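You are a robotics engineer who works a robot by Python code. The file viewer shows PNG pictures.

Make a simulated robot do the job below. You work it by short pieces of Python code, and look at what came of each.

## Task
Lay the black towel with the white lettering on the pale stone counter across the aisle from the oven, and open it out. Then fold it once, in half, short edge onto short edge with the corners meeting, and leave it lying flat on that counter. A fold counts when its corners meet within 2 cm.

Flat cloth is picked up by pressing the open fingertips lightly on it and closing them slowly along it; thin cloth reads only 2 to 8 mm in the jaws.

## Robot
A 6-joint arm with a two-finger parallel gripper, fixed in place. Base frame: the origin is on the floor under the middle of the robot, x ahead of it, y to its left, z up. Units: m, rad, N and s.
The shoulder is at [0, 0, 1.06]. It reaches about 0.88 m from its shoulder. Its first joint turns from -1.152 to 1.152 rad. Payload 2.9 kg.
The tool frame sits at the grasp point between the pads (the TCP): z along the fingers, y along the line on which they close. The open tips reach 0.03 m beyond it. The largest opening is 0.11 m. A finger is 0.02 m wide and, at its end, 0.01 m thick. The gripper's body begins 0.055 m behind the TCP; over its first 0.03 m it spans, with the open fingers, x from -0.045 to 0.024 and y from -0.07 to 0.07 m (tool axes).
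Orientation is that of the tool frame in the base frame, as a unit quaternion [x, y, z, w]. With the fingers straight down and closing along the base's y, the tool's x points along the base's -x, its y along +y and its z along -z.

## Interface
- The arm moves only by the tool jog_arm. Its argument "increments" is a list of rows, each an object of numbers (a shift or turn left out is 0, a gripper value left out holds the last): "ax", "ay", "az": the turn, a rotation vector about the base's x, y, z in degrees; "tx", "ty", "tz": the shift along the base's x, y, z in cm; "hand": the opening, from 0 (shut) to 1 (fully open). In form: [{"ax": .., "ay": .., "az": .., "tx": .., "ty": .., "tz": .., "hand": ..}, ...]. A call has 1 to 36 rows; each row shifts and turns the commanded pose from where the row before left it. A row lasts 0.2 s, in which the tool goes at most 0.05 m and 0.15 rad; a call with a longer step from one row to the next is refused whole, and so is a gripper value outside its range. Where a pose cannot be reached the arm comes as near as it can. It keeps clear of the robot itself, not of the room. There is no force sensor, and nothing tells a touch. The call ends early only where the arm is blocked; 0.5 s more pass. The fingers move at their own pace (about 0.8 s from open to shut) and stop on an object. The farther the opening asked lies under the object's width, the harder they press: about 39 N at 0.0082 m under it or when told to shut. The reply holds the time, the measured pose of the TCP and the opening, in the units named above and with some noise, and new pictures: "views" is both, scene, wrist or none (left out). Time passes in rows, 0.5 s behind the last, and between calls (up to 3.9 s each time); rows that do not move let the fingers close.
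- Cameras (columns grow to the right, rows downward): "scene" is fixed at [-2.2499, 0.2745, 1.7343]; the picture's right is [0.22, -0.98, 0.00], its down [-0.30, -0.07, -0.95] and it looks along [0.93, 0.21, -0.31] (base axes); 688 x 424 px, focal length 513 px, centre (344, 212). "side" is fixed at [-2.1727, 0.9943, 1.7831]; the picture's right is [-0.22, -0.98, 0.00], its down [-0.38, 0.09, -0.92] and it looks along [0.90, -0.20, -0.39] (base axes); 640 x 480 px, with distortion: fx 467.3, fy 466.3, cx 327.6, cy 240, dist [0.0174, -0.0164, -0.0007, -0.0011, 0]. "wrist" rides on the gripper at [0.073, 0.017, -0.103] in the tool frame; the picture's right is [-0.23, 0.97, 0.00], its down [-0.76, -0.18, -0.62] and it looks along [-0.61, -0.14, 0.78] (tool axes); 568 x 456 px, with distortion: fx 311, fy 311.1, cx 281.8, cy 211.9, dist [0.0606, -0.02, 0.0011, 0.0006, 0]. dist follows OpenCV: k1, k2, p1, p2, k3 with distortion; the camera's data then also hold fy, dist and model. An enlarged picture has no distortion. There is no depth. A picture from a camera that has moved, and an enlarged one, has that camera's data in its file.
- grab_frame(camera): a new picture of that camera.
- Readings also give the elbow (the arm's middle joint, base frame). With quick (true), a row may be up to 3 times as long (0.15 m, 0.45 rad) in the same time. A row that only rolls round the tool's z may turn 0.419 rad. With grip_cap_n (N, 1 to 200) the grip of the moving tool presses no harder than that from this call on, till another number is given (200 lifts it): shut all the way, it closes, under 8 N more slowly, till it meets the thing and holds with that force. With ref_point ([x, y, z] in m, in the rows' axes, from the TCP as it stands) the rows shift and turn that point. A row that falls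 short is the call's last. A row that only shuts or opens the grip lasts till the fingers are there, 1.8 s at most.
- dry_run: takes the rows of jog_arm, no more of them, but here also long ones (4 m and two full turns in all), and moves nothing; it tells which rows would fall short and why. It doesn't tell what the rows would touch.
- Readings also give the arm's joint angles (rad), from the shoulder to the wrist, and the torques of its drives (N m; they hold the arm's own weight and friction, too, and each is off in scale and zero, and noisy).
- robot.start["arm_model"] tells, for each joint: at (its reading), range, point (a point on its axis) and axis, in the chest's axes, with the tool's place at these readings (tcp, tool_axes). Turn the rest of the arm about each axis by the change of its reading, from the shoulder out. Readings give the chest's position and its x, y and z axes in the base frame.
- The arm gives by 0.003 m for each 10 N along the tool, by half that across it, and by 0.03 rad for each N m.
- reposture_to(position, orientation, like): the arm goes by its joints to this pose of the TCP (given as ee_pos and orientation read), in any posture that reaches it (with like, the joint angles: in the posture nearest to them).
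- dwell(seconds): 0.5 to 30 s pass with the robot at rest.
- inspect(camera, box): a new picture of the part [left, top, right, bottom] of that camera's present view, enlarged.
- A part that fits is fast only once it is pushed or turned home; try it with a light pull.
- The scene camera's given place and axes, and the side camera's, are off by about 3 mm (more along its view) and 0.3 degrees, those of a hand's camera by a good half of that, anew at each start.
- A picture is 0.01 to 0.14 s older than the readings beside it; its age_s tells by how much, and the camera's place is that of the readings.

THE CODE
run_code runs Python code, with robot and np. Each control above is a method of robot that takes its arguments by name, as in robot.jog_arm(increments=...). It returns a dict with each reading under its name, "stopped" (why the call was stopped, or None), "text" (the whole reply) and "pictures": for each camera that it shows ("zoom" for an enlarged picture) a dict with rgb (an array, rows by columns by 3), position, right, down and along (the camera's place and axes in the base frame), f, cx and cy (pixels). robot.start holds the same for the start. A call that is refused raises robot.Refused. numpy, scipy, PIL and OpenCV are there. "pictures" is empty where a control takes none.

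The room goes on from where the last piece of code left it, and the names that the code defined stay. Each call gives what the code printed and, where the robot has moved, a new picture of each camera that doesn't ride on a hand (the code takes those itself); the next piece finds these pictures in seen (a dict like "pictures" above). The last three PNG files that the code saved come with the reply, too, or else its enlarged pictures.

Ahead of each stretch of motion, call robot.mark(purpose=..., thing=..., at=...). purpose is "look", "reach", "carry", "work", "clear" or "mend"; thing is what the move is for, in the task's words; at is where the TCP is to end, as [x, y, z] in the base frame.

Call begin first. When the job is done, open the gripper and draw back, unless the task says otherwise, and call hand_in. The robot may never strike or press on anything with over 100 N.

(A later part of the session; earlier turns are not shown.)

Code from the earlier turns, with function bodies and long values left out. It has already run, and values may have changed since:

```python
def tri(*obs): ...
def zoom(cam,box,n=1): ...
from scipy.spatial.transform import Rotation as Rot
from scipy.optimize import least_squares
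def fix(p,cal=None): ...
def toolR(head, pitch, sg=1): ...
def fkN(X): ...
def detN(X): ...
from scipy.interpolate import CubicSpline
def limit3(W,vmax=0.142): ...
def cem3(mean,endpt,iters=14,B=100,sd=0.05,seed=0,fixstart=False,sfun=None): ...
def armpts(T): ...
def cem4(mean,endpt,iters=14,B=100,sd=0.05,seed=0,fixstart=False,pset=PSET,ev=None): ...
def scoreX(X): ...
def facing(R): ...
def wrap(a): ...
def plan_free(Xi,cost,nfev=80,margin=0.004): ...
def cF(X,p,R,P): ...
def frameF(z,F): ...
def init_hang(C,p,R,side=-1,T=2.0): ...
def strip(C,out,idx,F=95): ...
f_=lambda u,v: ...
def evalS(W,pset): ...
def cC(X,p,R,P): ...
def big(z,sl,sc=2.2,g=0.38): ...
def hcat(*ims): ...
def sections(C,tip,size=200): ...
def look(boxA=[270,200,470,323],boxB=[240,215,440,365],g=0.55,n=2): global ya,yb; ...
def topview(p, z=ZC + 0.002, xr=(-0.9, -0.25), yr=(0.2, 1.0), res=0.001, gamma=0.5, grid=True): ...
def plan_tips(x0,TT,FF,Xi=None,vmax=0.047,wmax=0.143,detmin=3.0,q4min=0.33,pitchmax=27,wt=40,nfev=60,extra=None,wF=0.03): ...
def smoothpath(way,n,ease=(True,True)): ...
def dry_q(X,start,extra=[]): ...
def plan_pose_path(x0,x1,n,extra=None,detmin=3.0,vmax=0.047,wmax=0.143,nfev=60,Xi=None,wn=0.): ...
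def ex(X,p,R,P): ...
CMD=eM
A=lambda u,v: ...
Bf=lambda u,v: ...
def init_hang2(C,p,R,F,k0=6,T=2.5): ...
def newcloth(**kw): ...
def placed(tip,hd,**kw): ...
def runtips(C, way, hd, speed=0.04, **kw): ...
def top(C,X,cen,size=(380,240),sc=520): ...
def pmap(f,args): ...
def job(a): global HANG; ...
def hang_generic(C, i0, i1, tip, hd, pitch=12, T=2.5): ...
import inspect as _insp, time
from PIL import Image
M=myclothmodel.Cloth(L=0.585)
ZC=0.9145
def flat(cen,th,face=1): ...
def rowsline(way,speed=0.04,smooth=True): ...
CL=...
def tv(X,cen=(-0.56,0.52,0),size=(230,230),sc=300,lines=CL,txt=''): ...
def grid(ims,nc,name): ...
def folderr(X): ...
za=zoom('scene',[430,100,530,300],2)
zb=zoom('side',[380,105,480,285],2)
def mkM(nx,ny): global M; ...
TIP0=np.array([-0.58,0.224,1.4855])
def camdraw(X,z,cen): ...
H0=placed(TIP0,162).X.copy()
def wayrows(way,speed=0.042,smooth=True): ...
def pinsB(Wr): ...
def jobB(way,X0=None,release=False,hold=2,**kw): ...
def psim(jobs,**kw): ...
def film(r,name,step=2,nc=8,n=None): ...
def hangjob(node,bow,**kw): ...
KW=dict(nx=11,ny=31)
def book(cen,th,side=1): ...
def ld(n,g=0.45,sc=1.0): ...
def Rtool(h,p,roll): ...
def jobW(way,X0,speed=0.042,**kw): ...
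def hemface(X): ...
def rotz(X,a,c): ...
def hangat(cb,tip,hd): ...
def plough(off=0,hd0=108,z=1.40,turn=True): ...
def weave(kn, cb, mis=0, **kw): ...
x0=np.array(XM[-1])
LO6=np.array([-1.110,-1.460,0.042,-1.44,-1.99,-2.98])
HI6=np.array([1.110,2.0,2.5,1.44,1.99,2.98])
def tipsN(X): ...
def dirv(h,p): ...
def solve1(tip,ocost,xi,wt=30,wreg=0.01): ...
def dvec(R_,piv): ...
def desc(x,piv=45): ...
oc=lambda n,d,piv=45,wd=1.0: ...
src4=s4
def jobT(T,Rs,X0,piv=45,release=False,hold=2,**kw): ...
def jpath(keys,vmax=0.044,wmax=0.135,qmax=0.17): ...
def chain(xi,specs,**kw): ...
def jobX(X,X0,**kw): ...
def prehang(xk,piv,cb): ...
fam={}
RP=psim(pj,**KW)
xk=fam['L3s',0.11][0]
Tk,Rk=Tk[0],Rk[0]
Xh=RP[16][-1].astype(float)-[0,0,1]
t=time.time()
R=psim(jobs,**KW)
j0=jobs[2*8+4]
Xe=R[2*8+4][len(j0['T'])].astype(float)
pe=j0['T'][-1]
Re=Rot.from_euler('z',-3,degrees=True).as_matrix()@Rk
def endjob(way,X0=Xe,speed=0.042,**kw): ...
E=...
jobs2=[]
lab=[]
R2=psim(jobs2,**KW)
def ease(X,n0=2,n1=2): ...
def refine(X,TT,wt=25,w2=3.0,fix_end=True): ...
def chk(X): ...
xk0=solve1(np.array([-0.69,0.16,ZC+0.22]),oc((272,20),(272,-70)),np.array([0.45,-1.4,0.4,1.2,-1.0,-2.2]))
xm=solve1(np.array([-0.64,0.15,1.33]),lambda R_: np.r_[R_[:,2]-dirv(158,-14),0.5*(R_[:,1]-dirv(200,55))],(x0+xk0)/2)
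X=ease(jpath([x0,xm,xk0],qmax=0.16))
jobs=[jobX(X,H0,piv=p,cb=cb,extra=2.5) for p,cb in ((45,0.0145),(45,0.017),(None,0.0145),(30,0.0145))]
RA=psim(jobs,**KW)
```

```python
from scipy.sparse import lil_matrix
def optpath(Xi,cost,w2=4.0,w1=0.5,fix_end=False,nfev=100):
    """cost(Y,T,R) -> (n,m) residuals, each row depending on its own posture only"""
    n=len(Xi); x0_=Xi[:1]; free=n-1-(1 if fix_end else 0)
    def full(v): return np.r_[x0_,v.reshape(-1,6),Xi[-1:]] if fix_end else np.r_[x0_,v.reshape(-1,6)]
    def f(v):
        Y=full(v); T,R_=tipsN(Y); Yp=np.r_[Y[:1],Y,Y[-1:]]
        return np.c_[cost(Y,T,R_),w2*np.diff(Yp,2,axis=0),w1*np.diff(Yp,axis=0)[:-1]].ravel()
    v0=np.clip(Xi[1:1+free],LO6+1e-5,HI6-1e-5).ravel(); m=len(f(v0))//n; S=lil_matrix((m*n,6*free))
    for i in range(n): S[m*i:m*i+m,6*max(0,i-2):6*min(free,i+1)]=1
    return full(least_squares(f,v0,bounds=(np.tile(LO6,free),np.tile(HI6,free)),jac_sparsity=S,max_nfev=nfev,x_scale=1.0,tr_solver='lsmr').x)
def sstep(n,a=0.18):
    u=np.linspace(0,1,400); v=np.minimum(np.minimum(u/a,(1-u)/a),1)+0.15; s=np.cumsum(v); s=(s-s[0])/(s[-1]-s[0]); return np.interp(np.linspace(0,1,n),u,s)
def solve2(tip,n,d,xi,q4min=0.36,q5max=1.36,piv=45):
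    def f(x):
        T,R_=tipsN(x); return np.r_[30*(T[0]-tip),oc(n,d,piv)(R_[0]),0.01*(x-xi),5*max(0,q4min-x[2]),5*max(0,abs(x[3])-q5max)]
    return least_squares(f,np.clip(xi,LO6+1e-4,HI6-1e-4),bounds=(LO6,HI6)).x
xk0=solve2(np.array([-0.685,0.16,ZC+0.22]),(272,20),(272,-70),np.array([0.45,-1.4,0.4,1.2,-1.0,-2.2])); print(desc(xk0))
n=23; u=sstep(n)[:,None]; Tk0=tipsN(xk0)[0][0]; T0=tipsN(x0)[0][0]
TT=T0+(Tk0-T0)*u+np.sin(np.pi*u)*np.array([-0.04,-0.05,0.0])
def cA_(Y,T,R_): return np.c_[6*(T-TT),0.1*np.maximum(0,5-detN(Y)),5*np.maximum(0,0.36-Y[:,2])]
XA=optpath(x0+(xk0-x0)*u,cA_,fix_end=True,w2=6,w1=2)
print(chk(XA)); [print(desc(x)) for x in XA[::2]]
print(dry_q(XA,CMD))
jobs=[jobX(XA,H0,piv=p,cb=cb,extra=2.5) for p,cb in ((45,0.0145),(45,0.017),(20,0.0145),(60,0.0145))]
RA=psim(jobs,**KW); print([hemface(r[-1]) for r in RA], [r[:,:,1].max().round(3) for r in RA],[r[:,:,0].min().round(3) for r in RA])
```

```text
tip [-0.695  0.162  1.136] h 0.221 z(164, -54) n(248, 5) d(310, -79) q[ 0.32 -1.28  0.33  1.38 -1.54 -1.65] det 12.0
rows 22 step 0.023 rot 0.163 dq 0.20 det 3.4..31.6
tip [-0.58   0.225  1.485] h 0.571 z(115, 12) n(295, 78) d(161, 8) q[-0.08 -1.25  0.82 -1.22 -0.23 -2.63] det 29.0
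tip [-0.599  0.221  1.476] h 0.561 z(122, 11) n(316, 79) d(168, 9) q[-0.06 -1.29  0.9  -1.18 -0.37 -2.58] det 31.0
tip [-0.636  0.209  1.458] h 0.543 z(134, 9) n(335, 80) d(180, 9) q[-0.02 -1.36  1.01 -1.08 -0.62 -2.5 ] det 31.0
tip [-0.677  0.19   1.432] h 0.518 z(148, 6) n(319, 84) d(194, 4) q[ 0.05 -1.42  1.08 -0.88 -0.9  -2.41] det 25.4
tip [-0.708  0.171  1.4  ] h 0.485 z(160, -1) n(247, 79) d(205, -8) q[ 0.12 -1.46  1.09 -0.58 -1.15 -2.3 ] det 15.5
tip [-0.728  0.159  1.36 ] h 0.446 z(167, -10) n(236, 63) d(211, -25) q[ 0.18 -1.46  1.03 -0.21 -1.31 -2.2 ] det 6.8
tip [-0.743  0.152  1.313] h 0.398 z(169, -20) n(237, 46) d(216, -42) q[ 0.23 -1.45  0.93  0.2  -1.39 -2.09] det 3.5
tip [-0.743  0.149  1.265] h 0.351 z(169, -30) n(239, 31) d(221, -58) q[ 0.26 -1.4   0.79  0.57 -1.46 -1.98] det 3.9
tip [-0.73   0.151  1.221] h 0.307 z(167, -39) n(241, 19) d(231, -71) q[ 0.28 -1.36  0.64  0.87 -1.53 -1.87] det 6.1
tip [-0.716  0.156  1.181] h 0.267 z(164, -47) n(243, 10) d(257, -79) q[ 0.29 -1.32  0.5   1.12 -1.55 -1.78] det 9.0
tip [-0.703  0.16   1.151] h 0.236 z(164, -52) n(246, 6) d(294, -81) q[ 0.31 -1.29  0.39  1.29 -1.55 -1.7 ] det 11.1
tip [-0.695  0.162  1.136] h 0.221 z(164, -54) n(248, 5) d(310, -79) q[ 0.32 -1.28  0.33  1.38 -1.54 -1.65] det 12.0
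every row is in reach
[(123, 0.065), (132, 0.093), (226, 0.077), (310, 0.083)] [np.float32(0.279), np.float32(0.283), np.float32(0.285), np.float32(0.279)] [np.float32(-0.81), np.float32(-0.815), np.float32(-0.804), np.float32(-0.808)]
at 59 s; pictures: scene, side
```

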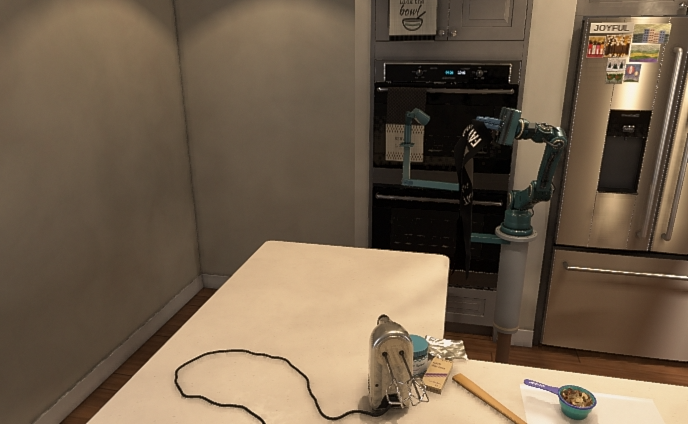

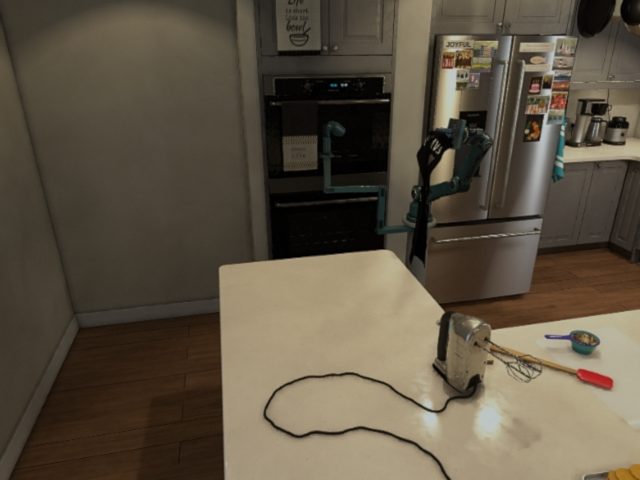

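```python
def solveR(tip,hpr,xi,q4min=0.36,wp=1.0,wh=1.0):
    Rt=Rtool(*hpr)
    def f(x):
        T,R_=tipsN(x); z=R_[0][:,2]; hd=np.arctan2(z[1],z[0]); pt=np.arcsin(z[2]); Rr=Rtool(np.degrees(hd),np.degrees(pt),hpr[2])
        return np.r_[60*(T[0]-tip),wh*((hd-np.radians(hpr[0])+np.pi)%(2*np.pi)-np.pi),wp*(pt-np.radians(hpr[1])),R_[0][:,1]-Rr[:,1],0.003*(x-xi),5*max(0,q4min-x[2]),3*(x[1]-LO6[1])*max(0,0.3-x[2])]
    return least_squares(f,np.clip(xi,LO6+1e-4,HI6-1e-4),bounds=(LO6,HI6)).x
def hpr(R_):
    z=R_[:,2]; hd=np.degrees(np.arctan2(z[1],z[0])); pt=np.degrees(np.arcsin(z[2])); Q=toolR(hd,pt,1).T@R_; return round(hd%360,1),round(pt,1),round(np.degrees(np.arctan2(Q[1,0],Q[0,0])),1)
jobs=[];lab=[]
for roll in (90,120,150,180):
  for pitch in (10,-5):
    xk=solveR(np.array([-0.69,0.16,ZC+0.43]),(155,pitch,roll),np.array([0.2,-1.4,0.9,-0.3,-0.7,-1.57+np.radians(roll)])); print(desc(xk))
    X=ease(jpath([x0,xk],qmax=0.18))
    for p,cb in ((45,0.0145),(45,0.018),(20,0.0145)):
        jobs.append(jobX(X,H0,piv=p,cb=cb,extra=2.5)); lab.append((roll,pitch,p,cb))
RA=psim(jobs,**KW)
for l,r in zip(lab,RA): print(l,hemface(r[-1]))
c=np.array([-0.69,0.16,ZC+0.15]); grid([np.hstack([M.draw(r[-1],(0,-1,0),(0,0,1),c,400,(100,260)),M.draw(r[-1],(1,0,0),(0,0,1),c,400,(100,260))]) for r in RA],6,'a.png')
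```

```text
tip [-0.69   0.16   1.345] h 0.430 z(150, -7) n(60, 0) d(150, 38) q[-0.02 -1.46  1.08 -1.2  -0.99 -1.06] det 24.4
tip [-0.69   0.16   1.345] h 0.430 z(154, -8) n(64, 0) d(154, 37) q[ 0.01 -1.46  1.1  -1.18 -1.09 -1.06] det 21.1
tip [-0.69   0.16   1.345] h 0.430 z(150, -7) n(56, -30) d(126, 31) q[-0.02 -1.46  1.08 -1.2  -0.99 -0.54] det 24.4
tip [-0.69   0.16   1.345] h 0.430 z(154, -8) n(59, -30) d(130, 30) q[ 0.01 -1.46  1.1  -1.18 -1.09 -0.54] det 21.1
tip [-0.69   0.16   1.345] h 0.430 z(150, -7) n(48, -59) d(111, 15) q[-0.02 -1.46  1.08 -1.2  -0.99 -0.01] det 24.4
tip [-0.69   0.16   1.345] h 0.430 z(154, -8) n(50, -59) d(115, 14) q[ 0.01 -1.46  1.1  -1.18 -1.09 -0.02] det 21.1
tip [-0.69   0.16   1.345] h 0.430 z(150, -7) n(330, -83) d(105, -5) q[-0.02 -1.46  1.08 -1.2  -0.99  0.51] det 24.4
tip [-0.69   0.16   1.345] h 0.430 z(154, -8) n(334, -82) d(109, -6) q[ 0.01 -1.46  1.1  -1.18 -1.09  0.51] det 21.1
(90, 10, 45, 0.0145) (253, 0.061)
(90, 10, 45, 0.018) (267, 0.099)
(90, 10, 20, 0.0145) (163, 0.057)
(90, -5, 45, 0.0145) (257, 0.06)
(90, -5, 45, 0.018) (271, 0.101)
(90, -5, 20, 0.0145) (168, 0.057)
(120, 10, 45, 0.0145) (253, 0.062)
(120, 10, 45, 0.018) (258, 0.101)
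(120, 10, 20, 0.0145) (157, 0.057)
(120, -5, 45, 0.0145) (257, 0.062)
(120, -5, 45, 0.018) (261, 0.102)
(120, -5, 20, 0.0145) (141, 0.058)
(150, 10, 45, 0.0145) (242, 0.061)
(150, 10, 45, 0.018) (216, 0.097)
(150, 10, 20, 0.0145) (131, 0.058)
(150, -5, 45, 0.0145) (248, 0.06)
(150, -5, 45, 0.018) (223, 0.097)
(150, -5, 20, 0.0145) (134, 0.058)
(180, 10, 45, 0.0145) (239, 0.062)
(180, 10, 45, 0.018) (220, 0.098)
(180, 10, 20, 0.0145) (129, 0.057)
(180, -5, 45, 0.0145) (243, 0.062)
(180, -5, 45, 0.018) (239, 0.099)
(180, -5, 20, 0.0145) (132, 0.057)
at 59 s; pictures: a.png
```

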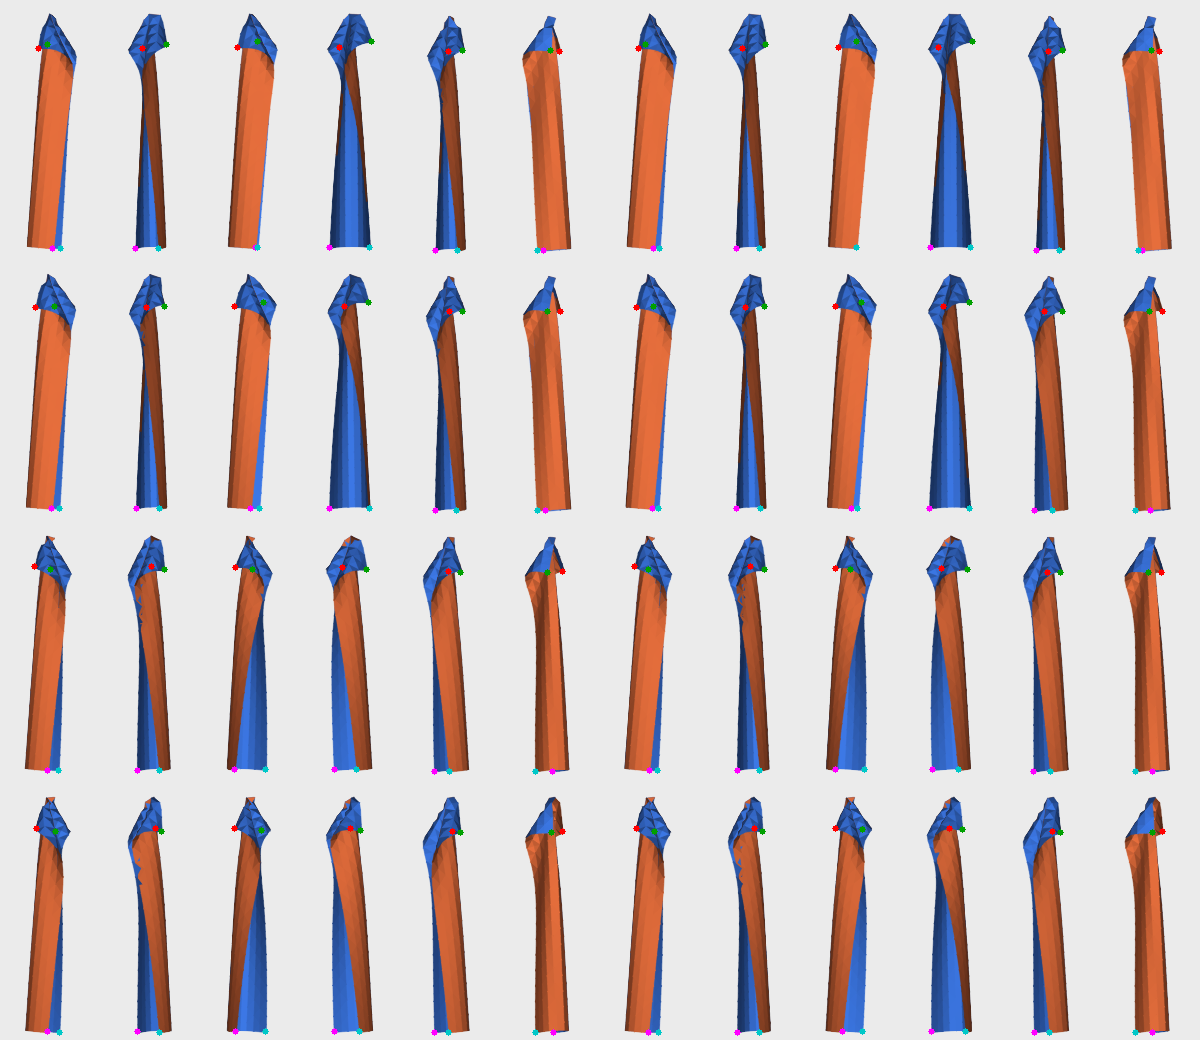

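```python
z1=zoom('scene',[445,105,545,167],3); z2=zoom('side',[400,112,490,180],3); z3=zoom('wrist',[40,50,350,300],3)
def gam(z,g=0.4,sc=1.6): 
    im=Image.fromarray((255*(np.clip(z['rgb'],0,255)/255.)**g).astype(np.uint8)); return im.resize((int(im.width*sc),int(im.height*sc)),Image.LANCZOS)
gam(z1).save('a.png'); gam(z2).save('b.png'); gam(z3).save('c.png')
```

```text
at 59 s; pictures: a.png, b.png, c.png
```

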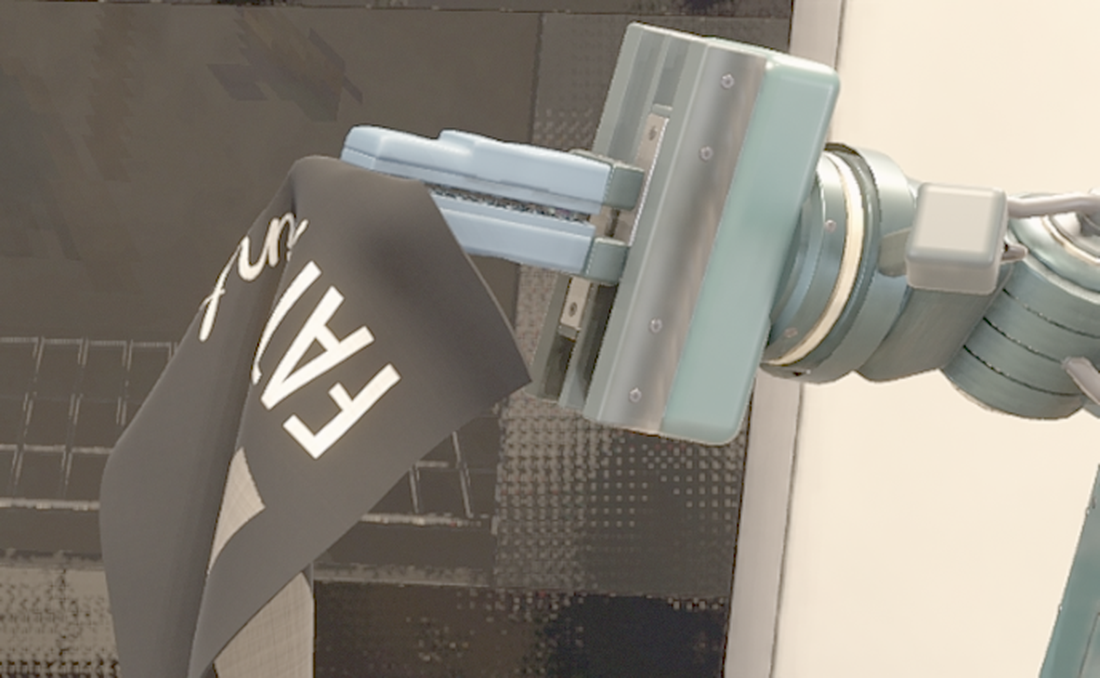

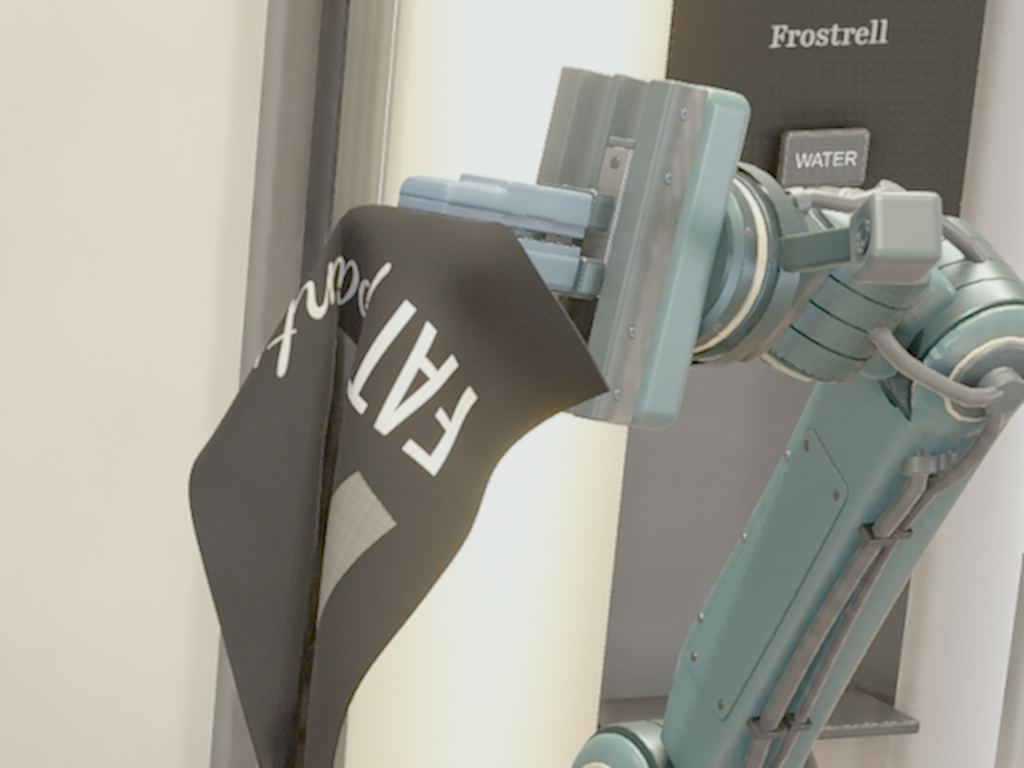

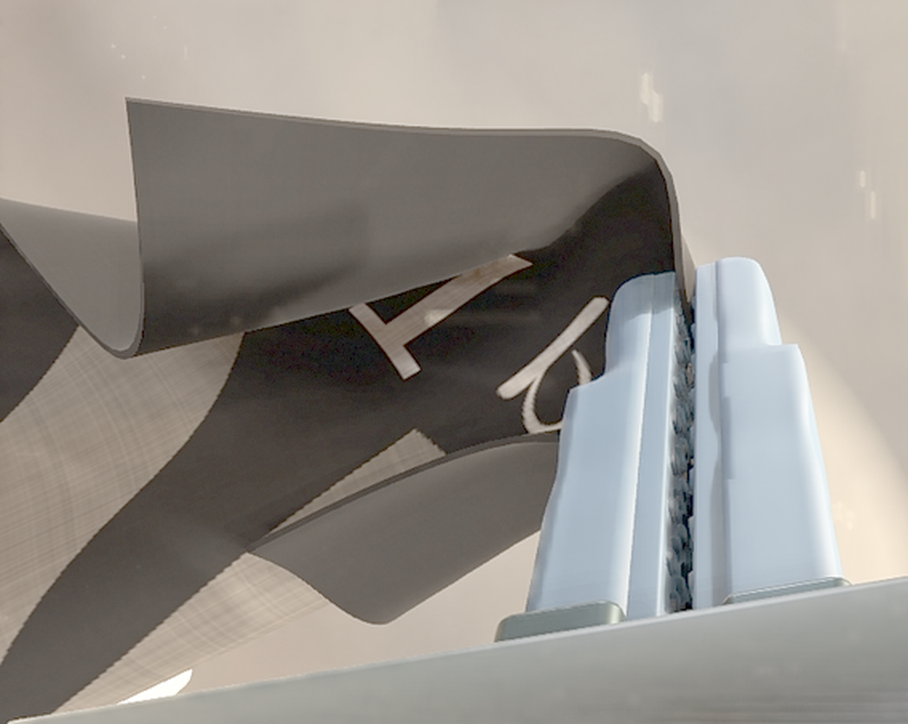

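```python
f1,f2=fix(z1),fix(z2)
def TR(a,b,pa,pb,sc=1.6):
    o=tri((pa,(a[0]+0.5)/sc-0.5,(a[1]+0.5)/sc-0.5),(pb,(b[0]+0.5)/sc-0.5,(b[1]+0.5)/sc-0.5)); return o
print(TR((425,185),(502,225),f1,f2))
pts={'edge bend':((425,185),(502,225)),'corner':((530,381),(608,391)),'F foot':((399,377),(476,401)),'F top':((316,459),(433,476)),'T foot':((316,268),(413,305)),'ridge':((300,162),(348,213)),'t of pants':((203,338),(282,374)),'pants cuff':((241,448),(358,471))}
for k,(a,b) in pts.items():
    o=TR(a,b,f1,f2); P=np.array(o[0] if isinstance(o,tuple) else o); print(k,P.round(4),'tool',((P-CMD[0])@CMD[1]).round(4), o[1] if isinstance(o,tuple) else '')
```

```text
(array([-0.6012,  0.2055,  1.485 ]), [4.651684004109661e-05, 4.6516840040798796e-05])
edge bend [-0.6012  0.2055  1.485 ] tool [0.0274 0.0018 0.0215] [4.651684004109661e-05, 4.6516840040798796e-05]
corner [-0.6219  0.1734  1.4343] tool [ 0.0598 -0.0435 -0.009 ] [0.0001625417016061136, 0.00016254170160640336]
F foot [-0.6001  0.2083  1.4292] tool [ 0.0253 -0.0532  0.0119] [0.0006875246718516268, 0.0006875246718512544]
F top [-0.6183  0.2299  1.409 ] tool [ 0.0327 -0.0787  0.0344] [7.219829390133601e-05, 7.219829390096204e-05]
T foot [-0.6006  0.2336  1.4605] tool [ 0.015  -0.0274  0.0411] [0.00014293219937341211, 0.0001429321993736357]
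ridge [-0.5594  0.2395  1.4837] tool [-0.0248 -0.0022  0.0341] [0.0005151877791786551, 0.000515187779179165]
t of pants [-0.571   0.2634  1.434 ] tool [-0.0244 -0.0564  0.0497] [8.546832090703561e-05, 8.546832090708266e-05]
pants cuff [-0.607   0.2508  1.4091] tool [ 0.0136 -0.0815  0.0483] [0.0001510353742635884, 0.0001510353742641095]
at 59 s; pictures: none, as the robot has not moved
```

```python
src5=r'''
import numpy as np, scipy.sparse as sp, cv2, myclothmodel
from scipy.spatial import cKDTree
f4=np.float32
ZC=0.9145; O=np.array([-0.55,0.5,ZC])
def cr(a,b): return np.stack([a[1]*b[2]-a[2]*b[1],a[2]*b[0]-a[0]*b[2],a[0]*b[1]-a[1]*b[0]])
def dot(a,b): return a[0]*b[0]+a[1]*b[1]+a[2]*b[2]
def mesh(nx,ny,diag=-1,W=0.187,L=0.585):
    M=myclothmodel.Cloth(nx=nx,ny=ny,W=W,L=L,cb=1.0);I=M.I;t=[]
    for j in range(ny-1):
        for i in range(nx-1):
            p,q,r,s=I[j,i],I[j,i+1],I[j+1,i+1],I[j+1,i];d=diag if diag else (1 if (i+j)%2==0 else -1)
            t+=[(p,q,r),(p,r,s)] if d>0 else [(p,q,s),(q,r,s)]
    M.T=np.array(t);M.tuv=M.uv[M.T].mean(1);E={}
    for a,b,c in t:
        for e,o in (((a,b),c),((b,c),a),((c,a),b)): E.setdefault(tuple(sorted(e)),[]).append(o)
    M.E=np.array(list(E));rows=[];U=M.uv;H=[];ar=M.hx*M.hy
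    for (a,b),o in E.items():
        if len(o)<2: continue
        e=U[b]-U[a];l=np.linalg.norm(e);h=ar/l;w=np.zeros(M.N)
        for c in o:
            s=(U[c]-U[a])@e/l**2;w[c]+=1/h;w[a]-=(1-s)/h;w[b]-=s/h
        rows.append(w*l/ar);H.append((a,b,o[0],o[1]))
    M.Hm=sp.csr_matrix(np.array(rows));M.H=np.array(H);M.m=np.ones(M.N);M.diag=diag
    return M
def sim(jobs,M=None,dt=0.0005,rec=0.2,rowdt=0.2,c=1.3):
    B=len(jobs);N=M.N;hx,hy,nx=M.hx,M.hy,M.nx
    g=lambda k,d: np.array([j.get(k,d) for j in jobs],f4)
    cb,mu,mucc,inf,ks,kc,nl=g('cb',.016),g('mu',.5),g('mucc',.5),g('inf',0),g('ks',1),g('kc',1),g('nl',0)
    X=np.ascontiguousarray(np.stack([j['X0']-O for j in jobs],-1).transpose(1,0,2),f4);V=np.zeros_like(X)
    Xf=X.reshape(3,-1);Vf=V.reshape(3,-1);Hm=M.Hm.astype(f4);Ht=(9.81*M.Hm.T).tocsr().astype(f4);k0=0.16/dt**2;fam=[]
    he=np.linalg.norm(M.uv[M.H[:,0]]-M.uv[M.H[:,1]],axis=1);hs=((hx*hy/he)**2/4).astype(f4)[:,None]
    for o in sorted(set(M.E[:,1]-M.E[:,0])):
        e=M.E[M.E[:,1]-M.E[:,0]==o];mk=np.zeros(N-o);mk[e[:,0]]=1;fam.append((o,f4(np.linalg.norm(M.uv[e[0,0]]-M.uv[e[0,1]])),(mk[:,None]*k0*(ks if o not in (1,nx) else 1+0*ks)[None]).astype(f4)))
    T=max(rowdt*(len(j['K'])-1)+j.get('extra',0.6) for j in jobs);n=int(T/dt);nr=int(T/rowdt)+3
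    pi=np.concatenate([np.array(j['pin'])*B+b for b,j in enumerate(jobs)]);rel=np.concatenate([np.full(len(j['pin']),j.get('rel',1e9)*rowdt) for j in jobs])
    K=np.concatenate([np.concatenate([j['K'],np.repeat(j['K'][-1:],nr-len(j['K']),0)]) for j in jobs],1)-O;K=K.transpose(0,2,1)
    k1=Xf[:,pi].astype(float);k2=k1.copy();al=dt/(0.06+dt)
    TT=M.T;near=np.linalg.norm(M.uv[:,None]-M.tuv[None],axis=2)<=1.25*hy;nT=len(TT)
    side=np.zeros(N*B*nT,np.int8);last=np.zeros(0,int);th=f4(0.003);rr=f4(0.85*hy);off=np.zeros((3,1,B),f4);off[2,0]=np.arange(B)*3
    lo=np.zeros((3,1,B),f4)-9;hi=np.zeros((3,1,B),f4);lo[1,0]=0.281+0.8*rr-O[1]-9*inf;hi[0,0]=-0.334-0.8*rr-O[0]+9*inf;hi[1,0]=1.049-rr-O[1]+9*inf;hi[2]=0.0015-rr
    muN=np.tile(mu,N);out=[];C=None;cb3=cb**3
    for s in range(n):
        if s%48==0:
            Y=(X+f4(0.012)*V+off);cen=(Y[:,TT[:,0]]+Y[:,TT[:,1]]+Y[:,TT[:,2]])/3
            R=cKDTree(Y.reshape(3,-1).T,balanced_tree=False,compact_nodes=False).sparse_distance_matrix(cKDTree(cen.reshape(3,-1).T,balanced_tree=False,compact_nodes=False),0.8*hy+0.003,output_type='ndarray')
            I_,t_=R['i'],R['j']//B;ok=~near[I_//B,t_];I_,t_=I_[ok],t_[ok];b_=I_%B;T_=TT[t_]*B+b_[:,None];key=I_*nT+t_
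        if s%8==0:
            if len(I_):
                a=Xf[:,T_[:,0]];e1=Xf[:,T_[:,1]]-a;e2=Xf[:,T_[:,2]]-a;nn=cr(e1,e2);ar=np.sqrt(dot(nn,nn))+f4(1e-12);nn/=ar;d=Xf[:,I_]-a
                h=dot(d,nn);v=dot(cr(d,e2),nn)/ar;w=dot(cr(e1,d),nn)/ar;u=1-v-w
                ok=np.where((np.abs(h)<th+0.004)&(np.minimum(np.minimum(u,v),w)>-0.12))[0]
            else: ok=[]
            if len(ok):
                m=len(ok);ky=key[ok];old=side[ky];hh=h[ok];sg=np.where((old==0)|(np.abs(hh)>th+0.002),np.sign(hh),old).astype(np.int8);side[last]=0;side[ky]=sg;last=ky
                C=sp.csr_matrix((np.stack([np.ones(m,f4),-u[ok],-v[ok],-w[ok]],1).ravel(),np.c_[I_[ok],T_[ok]].ravel(),np.arange(m+1)*4),shape=(m,N*B));Ct=C.T;Cn=nn[:,ok]*sg;mc=mucc[b_[ok]]
            else: C=None;side[last]=0;last=np.zeros(0,int)
        if s%4==0:
            Y=X+f4(0.004)*V;d=np.stack([Hm@Y[a] for a in range(3)])
            if nl.any():
                q=np.minimum(dot(d,d)*hs,f4(0.97));sq=np.sqrt(q)+f4(1e-6);d*=1+nl*(np.arcsin(sq)/(sq*np.sqrt(1-q))-1)
            F0=np.stack([Ht@d[a] for a in range(3)])*(-cb3)-f4(c)*V;F0[2]-=f4(9.81);F0*=f4(dt)
            Q=np.minimum(np.maximum(X,lo),hi).reshape(3,-1);dd=Xf-Q;ll=np.sqrt(dot(dd,dd))+f4(1e-12);ci=np.where(ll<rr+0.003)[0];cn=dd[:,ci]/ll[ci];cd=dot(Q[:,ci],cn)+rr;mi=muN[ci]
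        Y=X+f4(0.6*dt)*V;F=np.zeros_like(X)
        for o,l0,k in fam:
            d=Y[:,o:]-Y[:,:-o];q=l0/np.sqrt(dot(d,d)+f4(1e-12))-1;q=np.minimum(q,q*kc);q*=k;d*=q;F[:,o:]+=d;F[:,:-o]-=d
        if C is not None:
            gx=np.stack([C@Xf[a] for a in range(3)]);rv=np.stack([C@Vf[a] for a in range(3)]);gg=dot(gx,Cn);vn=dot(rv,Cn);fn=np.maximum(f4(1e5)*(th-gg)-f4(150)*vn,0)*(gg<th)
            vt=rv-vn*Cn;ff=fn*Cn-vt*np.minimum(mc*fn/(np.sqrt(dot(vt,vt))+f4(1e-9)),f4(300));Ff=F.reshape(3,-1)
            for a in range(3): Ff[a]+=Ct@ff[a]
        F*=f4(dt);V+=F;V+=F0
        if len(ci):
            Vc=Vf.take(ci,1);vn=dot(Vc,cn);gg=dot(Xf.take(ci,1),cn)-cd;jn=np.maximum(np.minimum(gg*f4(-1/dt),f4(0.2))-vn,0);vt=Vc-vn*cn
            Vc=(vn+jn)*cn+vt*np.maximum(1-mi*jn/(np.sqrt(dot(vt,vt))+f4(1e-12)),0)
            for a in range(3): Vf[a][ci]=Vc[a]
        t=s*dt/rowdt;r=int(t);k1+=al*(K[r]+(t-r)*(K[r+1]-K[r])-k1);k2+=al*(k1-k2);hd=rel>s*dt
        Vf[:,pi[hd]]=((k2-Xf[:,pi])/dt)[:,hd]
        X+=f4(dt)*V
        if s%int(round(rec/dt))==0: out.append(X.transpose(2,1,0)+O)
    out.append(X.transpose(2,1,0)+O)
    return list(np.array(out,f4).transpose(1,0,2,3))
'''
ns={}; exec(src5,ns); sim=ns['sim']; mesh=ns['mesh']
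from scipy.interpolate import RegularGridInterpolator as RGI
M11=myclothmodel.Cloth(nx=11,ny=31,L=0.585)
def resamp(X,Ma,Mb): return RGI((Ma.uv[Ma.I[:,0],1],Ma.uv[Ma.I[0],0]),X.reshape(Ma.ny,Ma.nx,3),bounds_error=False,fill_value=None)(Mb.uv[:,::-1])
def padnodes(M,bite=0.012,hw=0.009):
    g=np.array([(a,b) for a in np.linspace(-hw,hw,9) for b in np.linspace(0.001,bite,5)]); ids=set()
    for t in M.T:
        A=np.c_[M.uv[t],np.ones(3)]; w=np.c_[g,np.ones(len(g))]@np.linalg.inv(A)
        if (w.min(1)>0.02).any(): ids|=set(t)
    return sorted(ids)
def jobT(T,Rs,X0,release=False,hold=2,**kw):
    T=np.array(list(T)+[T[-1]]*hold); Rs=np.array(list(Rs)+[Rs[-1]]*hold); pin=M.pad
    lc=np.c_[M.uv[pin,0],0*M.uv[pin,0],M.uv[pin,1]-0.011]
    j=dict(X0=X0,pin=pin,K=T[:,None]+np.einsum('nij,kj->nki',Rs,lc),extra=1.4 if release else 0.4,T=T); j.update(kw)
    if release: j['rel']=len(T)
    return j
def cproj(z,X):
    d=X-np.array(z['position']); w=d@np.array(z['along']); return np.stack([z['cx']+z['f']*(d@np.array(z['right']))/w,z['cy']+z['f']*(d@np.array(z['down']))/w],-1),w
def cdraw(z,X,base=None):
    im=np.full(z['rgb'].shape,235,np.uint8) if base is None else base.copy(); p,w=cproj(z,X); Y=X[M.T]; n=np.cross(Y[:,1]-Y[:,0],Y[:,2]-Y[:,0]); n/=np.linalg.norm(n,axis=1,keepdims=True)+1e-12; fv=-n@np.array(z['along'])
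    for t in np.argsort(-w[M.T].mean(1)): cv2.fillConvexPoly(im,np.int32(p[M.T[t]]*16),[float(x) for x in np.array((230,110,60) if fv[t]>0 else (60,120,230))*(0.35+0.65*fv[t]**2)],16,4)
    for i,col in ((M.I[0,0],(255,0,0)),(M.I[0,-1],(0,160,0)),(M.I[-1,0],(255,0,255)),(M.I[-1,-1],(0,200,200))): cv2.circle(im,tuple(int(v) for v in p[i]),3,col,-1)
    return im
fa,fb=fix(za),fix(zb); g8=lambda z,g=0.42:(255*(np.clip(z['rgb'],0,255)/255.)**g).astype(np.uint8)
def pair(X=None):
    a=g8(fa) if X is None else cdraw(fa,X); b=g8(fb) if X is None else cdraw(fb,X)
    return np.hstack([a[20:400,275:375],b[50:445,260:390][:380]])
Hsym=hangat(0.014,TIP0+[0,0,1],115+45-45)   # model hang, re-aimed below
Hsym=rotz(H0,-47,TIP0)+[0,0,1]
rowsim=[]; FIT={}
for nx,ny in ((7,20),(8,23),(10,29)):
    M=mesh(nx,ny,-1); M.pad=padnodes(M); Xi=resamp(Hsym,M11,M)
    ps=[(cb,kc) for kc in (1,0.03) for cb in (0.012,0.016,0.02)]
    RA=psim([jobT([TIP0+[0,0,1]]*2,[CMD[1]]*2,Xi,cb=cb,kc=kc,extra=5) for cb,kc in ps],M=M)
    for p_,r in zip(ps,RA):
        X=r[-1].astype(float)-[0,0,1]; FIT[nx,p_]=X; print(nx,p_,hemface(X),((X[M.I[0,-1]]-CMD[0])@CMD[1]).round(3),((X[M.I[0,0]]-CMD[0])@CMD[1]).round(3),X[:,2].min().round(3))
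    rowsim+=[pair()]+[pair(FIT[nx,p_]) for p_ in ps]
grid(rowsim,7,'a.png')
```

```text
7 (0.012, 1) (256, 0.077) [ 0.03  -0.002  0.017] [-0.02  -0.06   0.017] 0.924
7 (0.016, 1) (254, 0.081) [ 0.082 -0.035  0.014] [-0.022 -0.06   0.017] 0.924
7 (0.02, 1) (133, 0.167) [ 0.085 -0.031  0.014] [-0.017 -0.057  0.017] 0.925
7 (0.012, 0.03) (134, 0.049) [ 0.039 -0.057  0.002] [-0.038 -0.061  0.018] 0.916
7 (0.016, 0.03) (133, 0.07) [ 0.052 -0.053 -0.001] [-0.042 -0.061  0.018] 0.917
7 (0.02, 0.03) (130, 0.105) [ 0.069 -0.044  0.001] [-0.048 -0.059  0.018] 0.917
8 (0.012, 1) (141, 0.069) [ 0.042 -0.036 -0.023] [-0.026 -0.078  0.02 ] 0.918
8 (0.016, 1) (130, 0.092) [ 0.085 -0.033  0.017] [-0.031 -0.077  0.019] 0.92
8 (0.02, 1) (120, 0.122) [ 0.09  -0.024  0.018] [-0.039 -0.075  0.02 ] 0.921
8 (0.012, 0.03) (146, 0.037) [ 0.05  -0.054 -0.003] [-0.025 -0.078  0.016] 0.912
8 (0.016, 0.03) (128, 0.064) [ 0.071 -0.053  0.017] [-0.029 -0.077  0.015] 0.912
8 (0.02, 0.03) (122, 0.099) [ 0.081 -0.042  0.019] [-0.036 -0.076  0.015] 0.912
10 (0.012, 1) (137, 0.063) [ 0.028 -0.041 -0.024] [-0.029 -0.079  0.016] 0.907
10 (0.016, 1) (139, 0.078) [ 0.086 -0.035  0.017] [-0.032 -0.079  0.017] 0.908
10 (0.02, 1) (128, 0.122) [ 0.092 -0.02   0.016] [-0.043 -0.075  0.018] 0.909
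10 (0.012, 0.03) (133, 0.04) [ 0.049 -0.064  0.005] [-0.025 -0.08   0.011] 0.897
10 (0.016, 0.03) (134, 0.068) [ 0.069 -0.056  0.016] [-0.029 -0.079  0.01 ] 0.897
10 (0.02, 0.03) (125, 0.109) [ 0.083 -0.04   0.02 ] [-0.038 -0.076  0.012] 0.898
at 59 s; pictures: a.png
```

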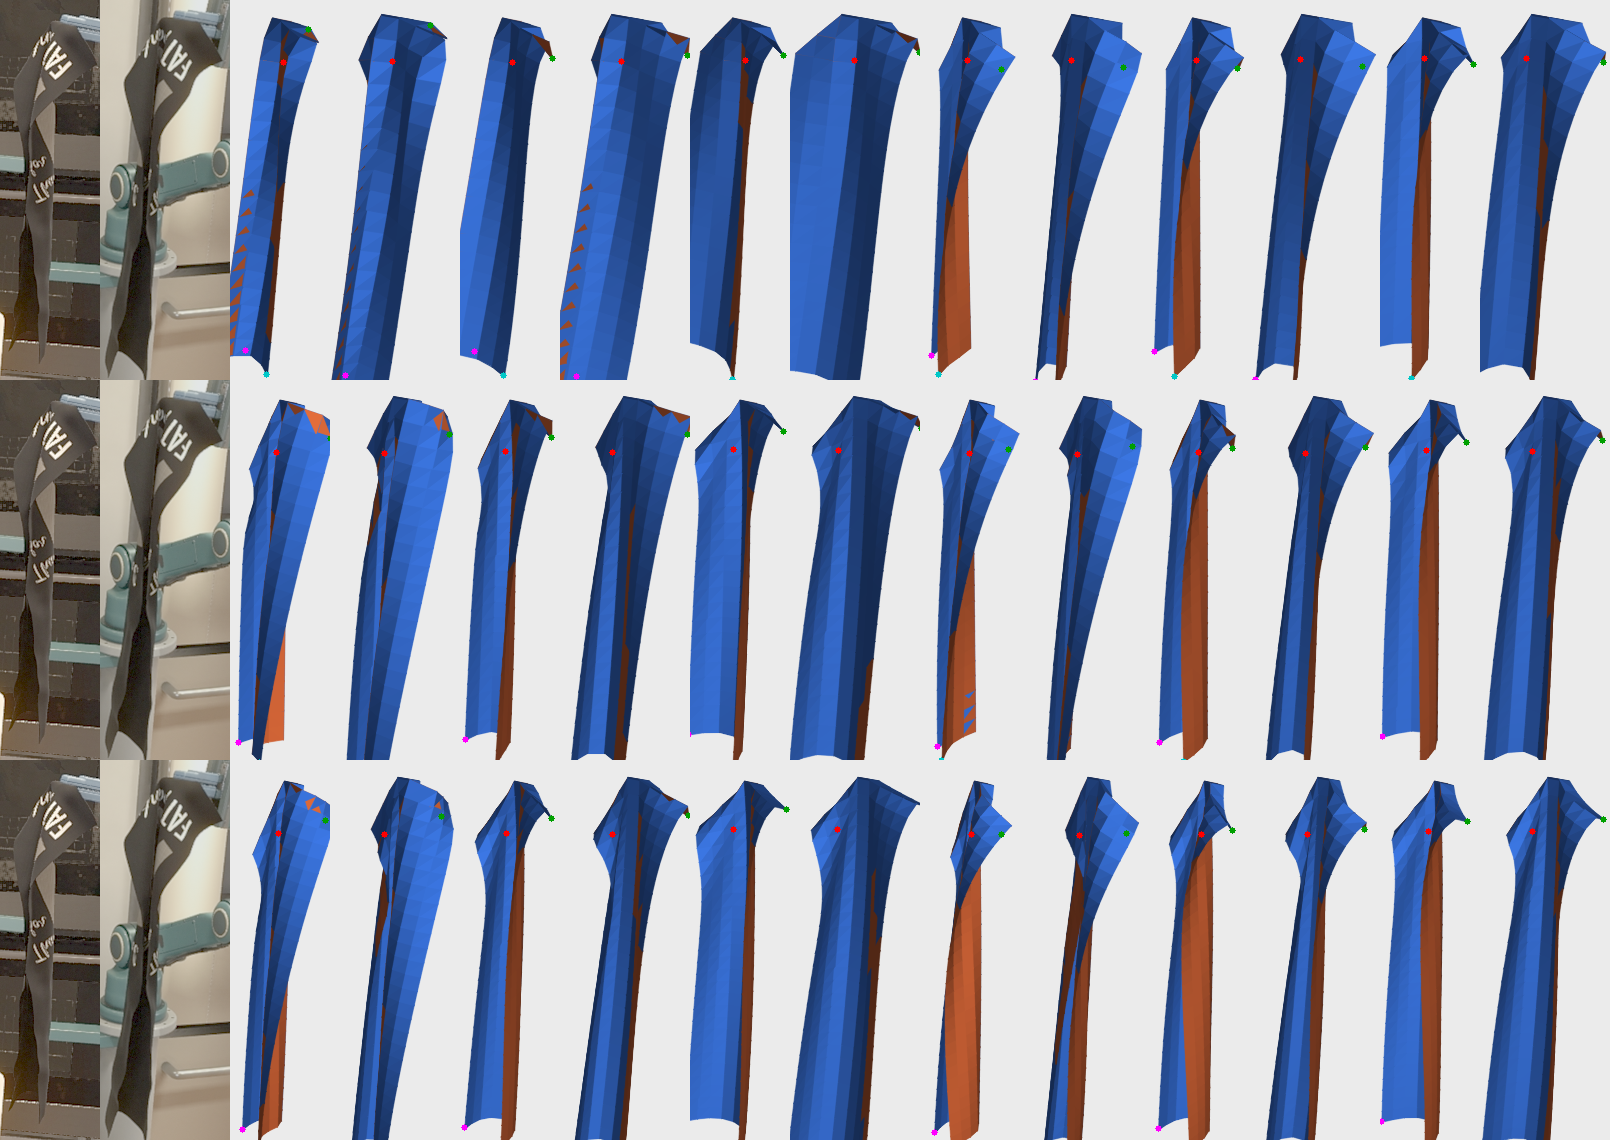

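```python
nsA={}; exec(src4,nsA); nsB={}; exec(src5,nsB)
MA=myclothmodel.Cloth(nx=11,ny=31,L=0.585); MA.pad=[MA.I[j,i] for j in (0,1) for i in (4,5,6)]
MB=mesh(10,29,-1); MB.pad=padnodes(MB); MC=mesh(7,20,-1); MC.pad=padnodes(MC)
def use(k):
    global M,sim,KW,DEF
    M,sim,KW,DEF={'A':(MA,nsA['sim'],dict(nx=11,ny=31),dict(shear=0.12,cb=0.0145)),'B':(MB,nsB['sim'],dict(M=MB),dict(kc=0.03,cb=0.0145)),'C':(MC,nsB['sim'],dict(M=MC),dict(kc=0.03,cb=0.015))}[k]
def J(T,Rs,X0,**kw): return jobT(T,Rs,X0,**{**DEF,**kw})
HH={}; ims=[]; TU=TIP0+[0,0,1]
for k in 'ABC':
    use(k); Xi=resamp(Hsym,M11,M); X=sim([J([TU]*2,[CMD[1]]*2,Xi,extra=4)],**KW)[0][-1].astype(float); HH[k]=X
    ps=(-50,-70,-90,-105)
    RA=psim([J([TU]*18,[Rtool(115,12,0)@Rot.from_euler('x',-(p-12)*u,degrees=True).as_matrix() for u in np.linspace(0,1,18)],X,extra=3) for p in ps],**KW)
    for p,r in zip(ps,RA):
        HH[k,p]=r[-1].astype(float); c=TU-[0,0,0.29]; print(k,p,hemface(r[-1]),hemface(r[-3]))
        ims.append(np.hstack([M.draw(r[-1],(0.906,0.423,0) if 0 else (-0.906,-0.423,0),(0,0,1),c,520,(120,330)),M.draw(r[-1],(-0.423,0.906,0),(0,0,1),c,520,(120,330))]))
print((Rtool(115,12,0)@Rot.from_euler('x',102,degrees=True).as_matrix()).round(2))
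grid(ims,4,'a.png')
```

```text
A -50 (115, 0.122) (115, 0.122)
A -70 (115, 0.146) (115, 0.145)
A -90 (115, 0.107) (115, 0.099)
A -105 (115, 0.087) (115, 0.093)
B -50 (120, 0.068) (121, 0.067)
B -70 (116, 0.087) (117, 0.086)
B -90 (121, 0.072) (115, 0.07)
B -105 (124, 0.067) (126, 0.066)
C -50 (294, 0.09) (298, 0.089)
C -70 (295, 0.104) (296, 0.111)
C -90 (292, 0.115) (291, 0.116)
C -105 (116, 0.109) (115, 0.107)
[[-0.91 -0.42 -0.  ]
 [-0.42  0.91  0.  ]
 [ 0.    0.   -1.  ]]
at 59 s; pictures: a.png
```

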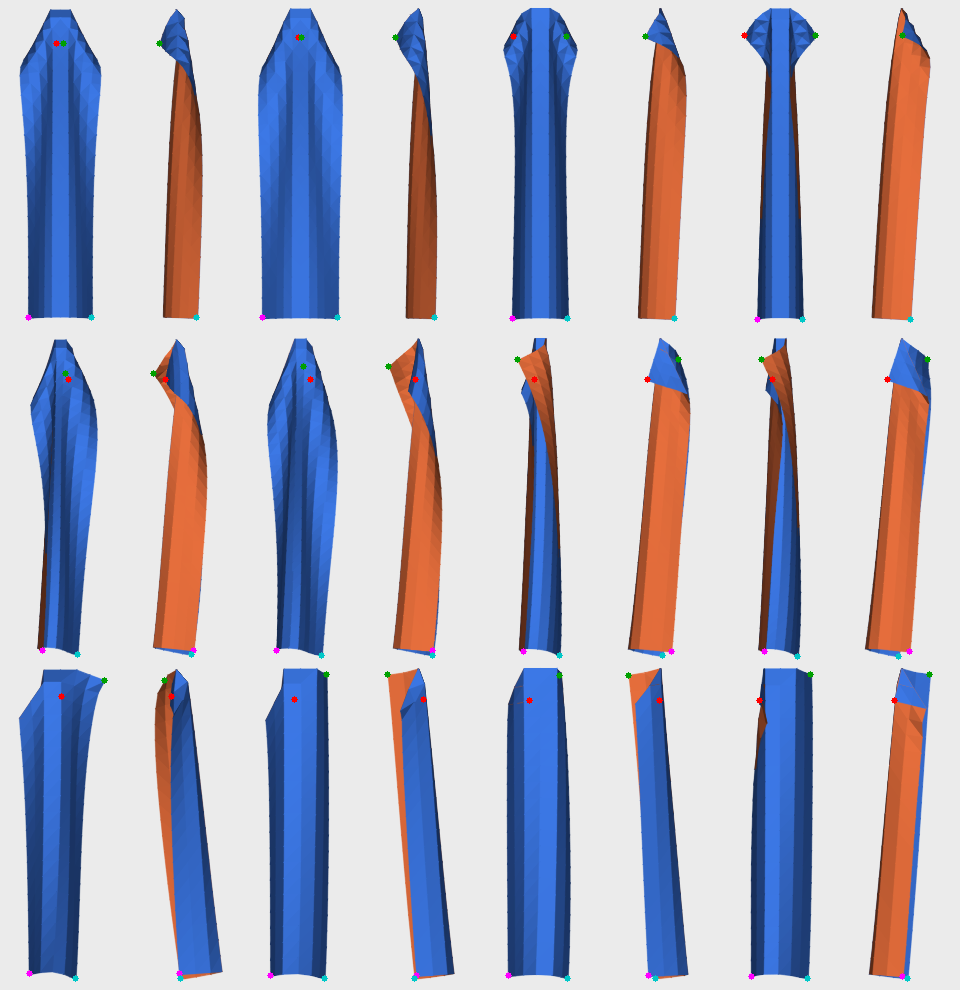

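```python
ims=[]; t=time.time()
for k in 'ABC':
    use(k); Xh=HH[k,-70]; R70=Rtool(115,-70,0); jobs=[];lab=[]
    for face in (90,75,105,270,255,285):
        for h in (0.06,0.10,0.14,0.2,0.3):
            p=np.array([-0.6,0.16,ZC+h]); a=face-115; Rz=Rot.from_euler('z',a,degrees=True).as_matrix()
            T=wayrows([[*p,0],[-0.6,0.32,ZC+h,0],[-0.6,0.58,ZC+min(h,0.3),0],[-0.6,0.87,ZC+0.11,0]])[:,:3]
            jobs.append(J(T,[Rz@R70]*len(T),rotz(Xh,a,TU)-TU+p,release=True)); lab.append(f'{k}{face} {h}')
    R=psim(jobs,**KW)
    ims+=[tv(r[-1],cen=(-0.6,0.56,0),lines=CL[:1],size=(100,175),sc=235,txt=l+' %.0f'%(100*M.cover(r[-1]))) for r,l in zip(R,lab)]
print(time.time()-t); grid(ims,15,'b.png')
```

```text
80.85998034477234
at 59 s; pictures: b.png
```

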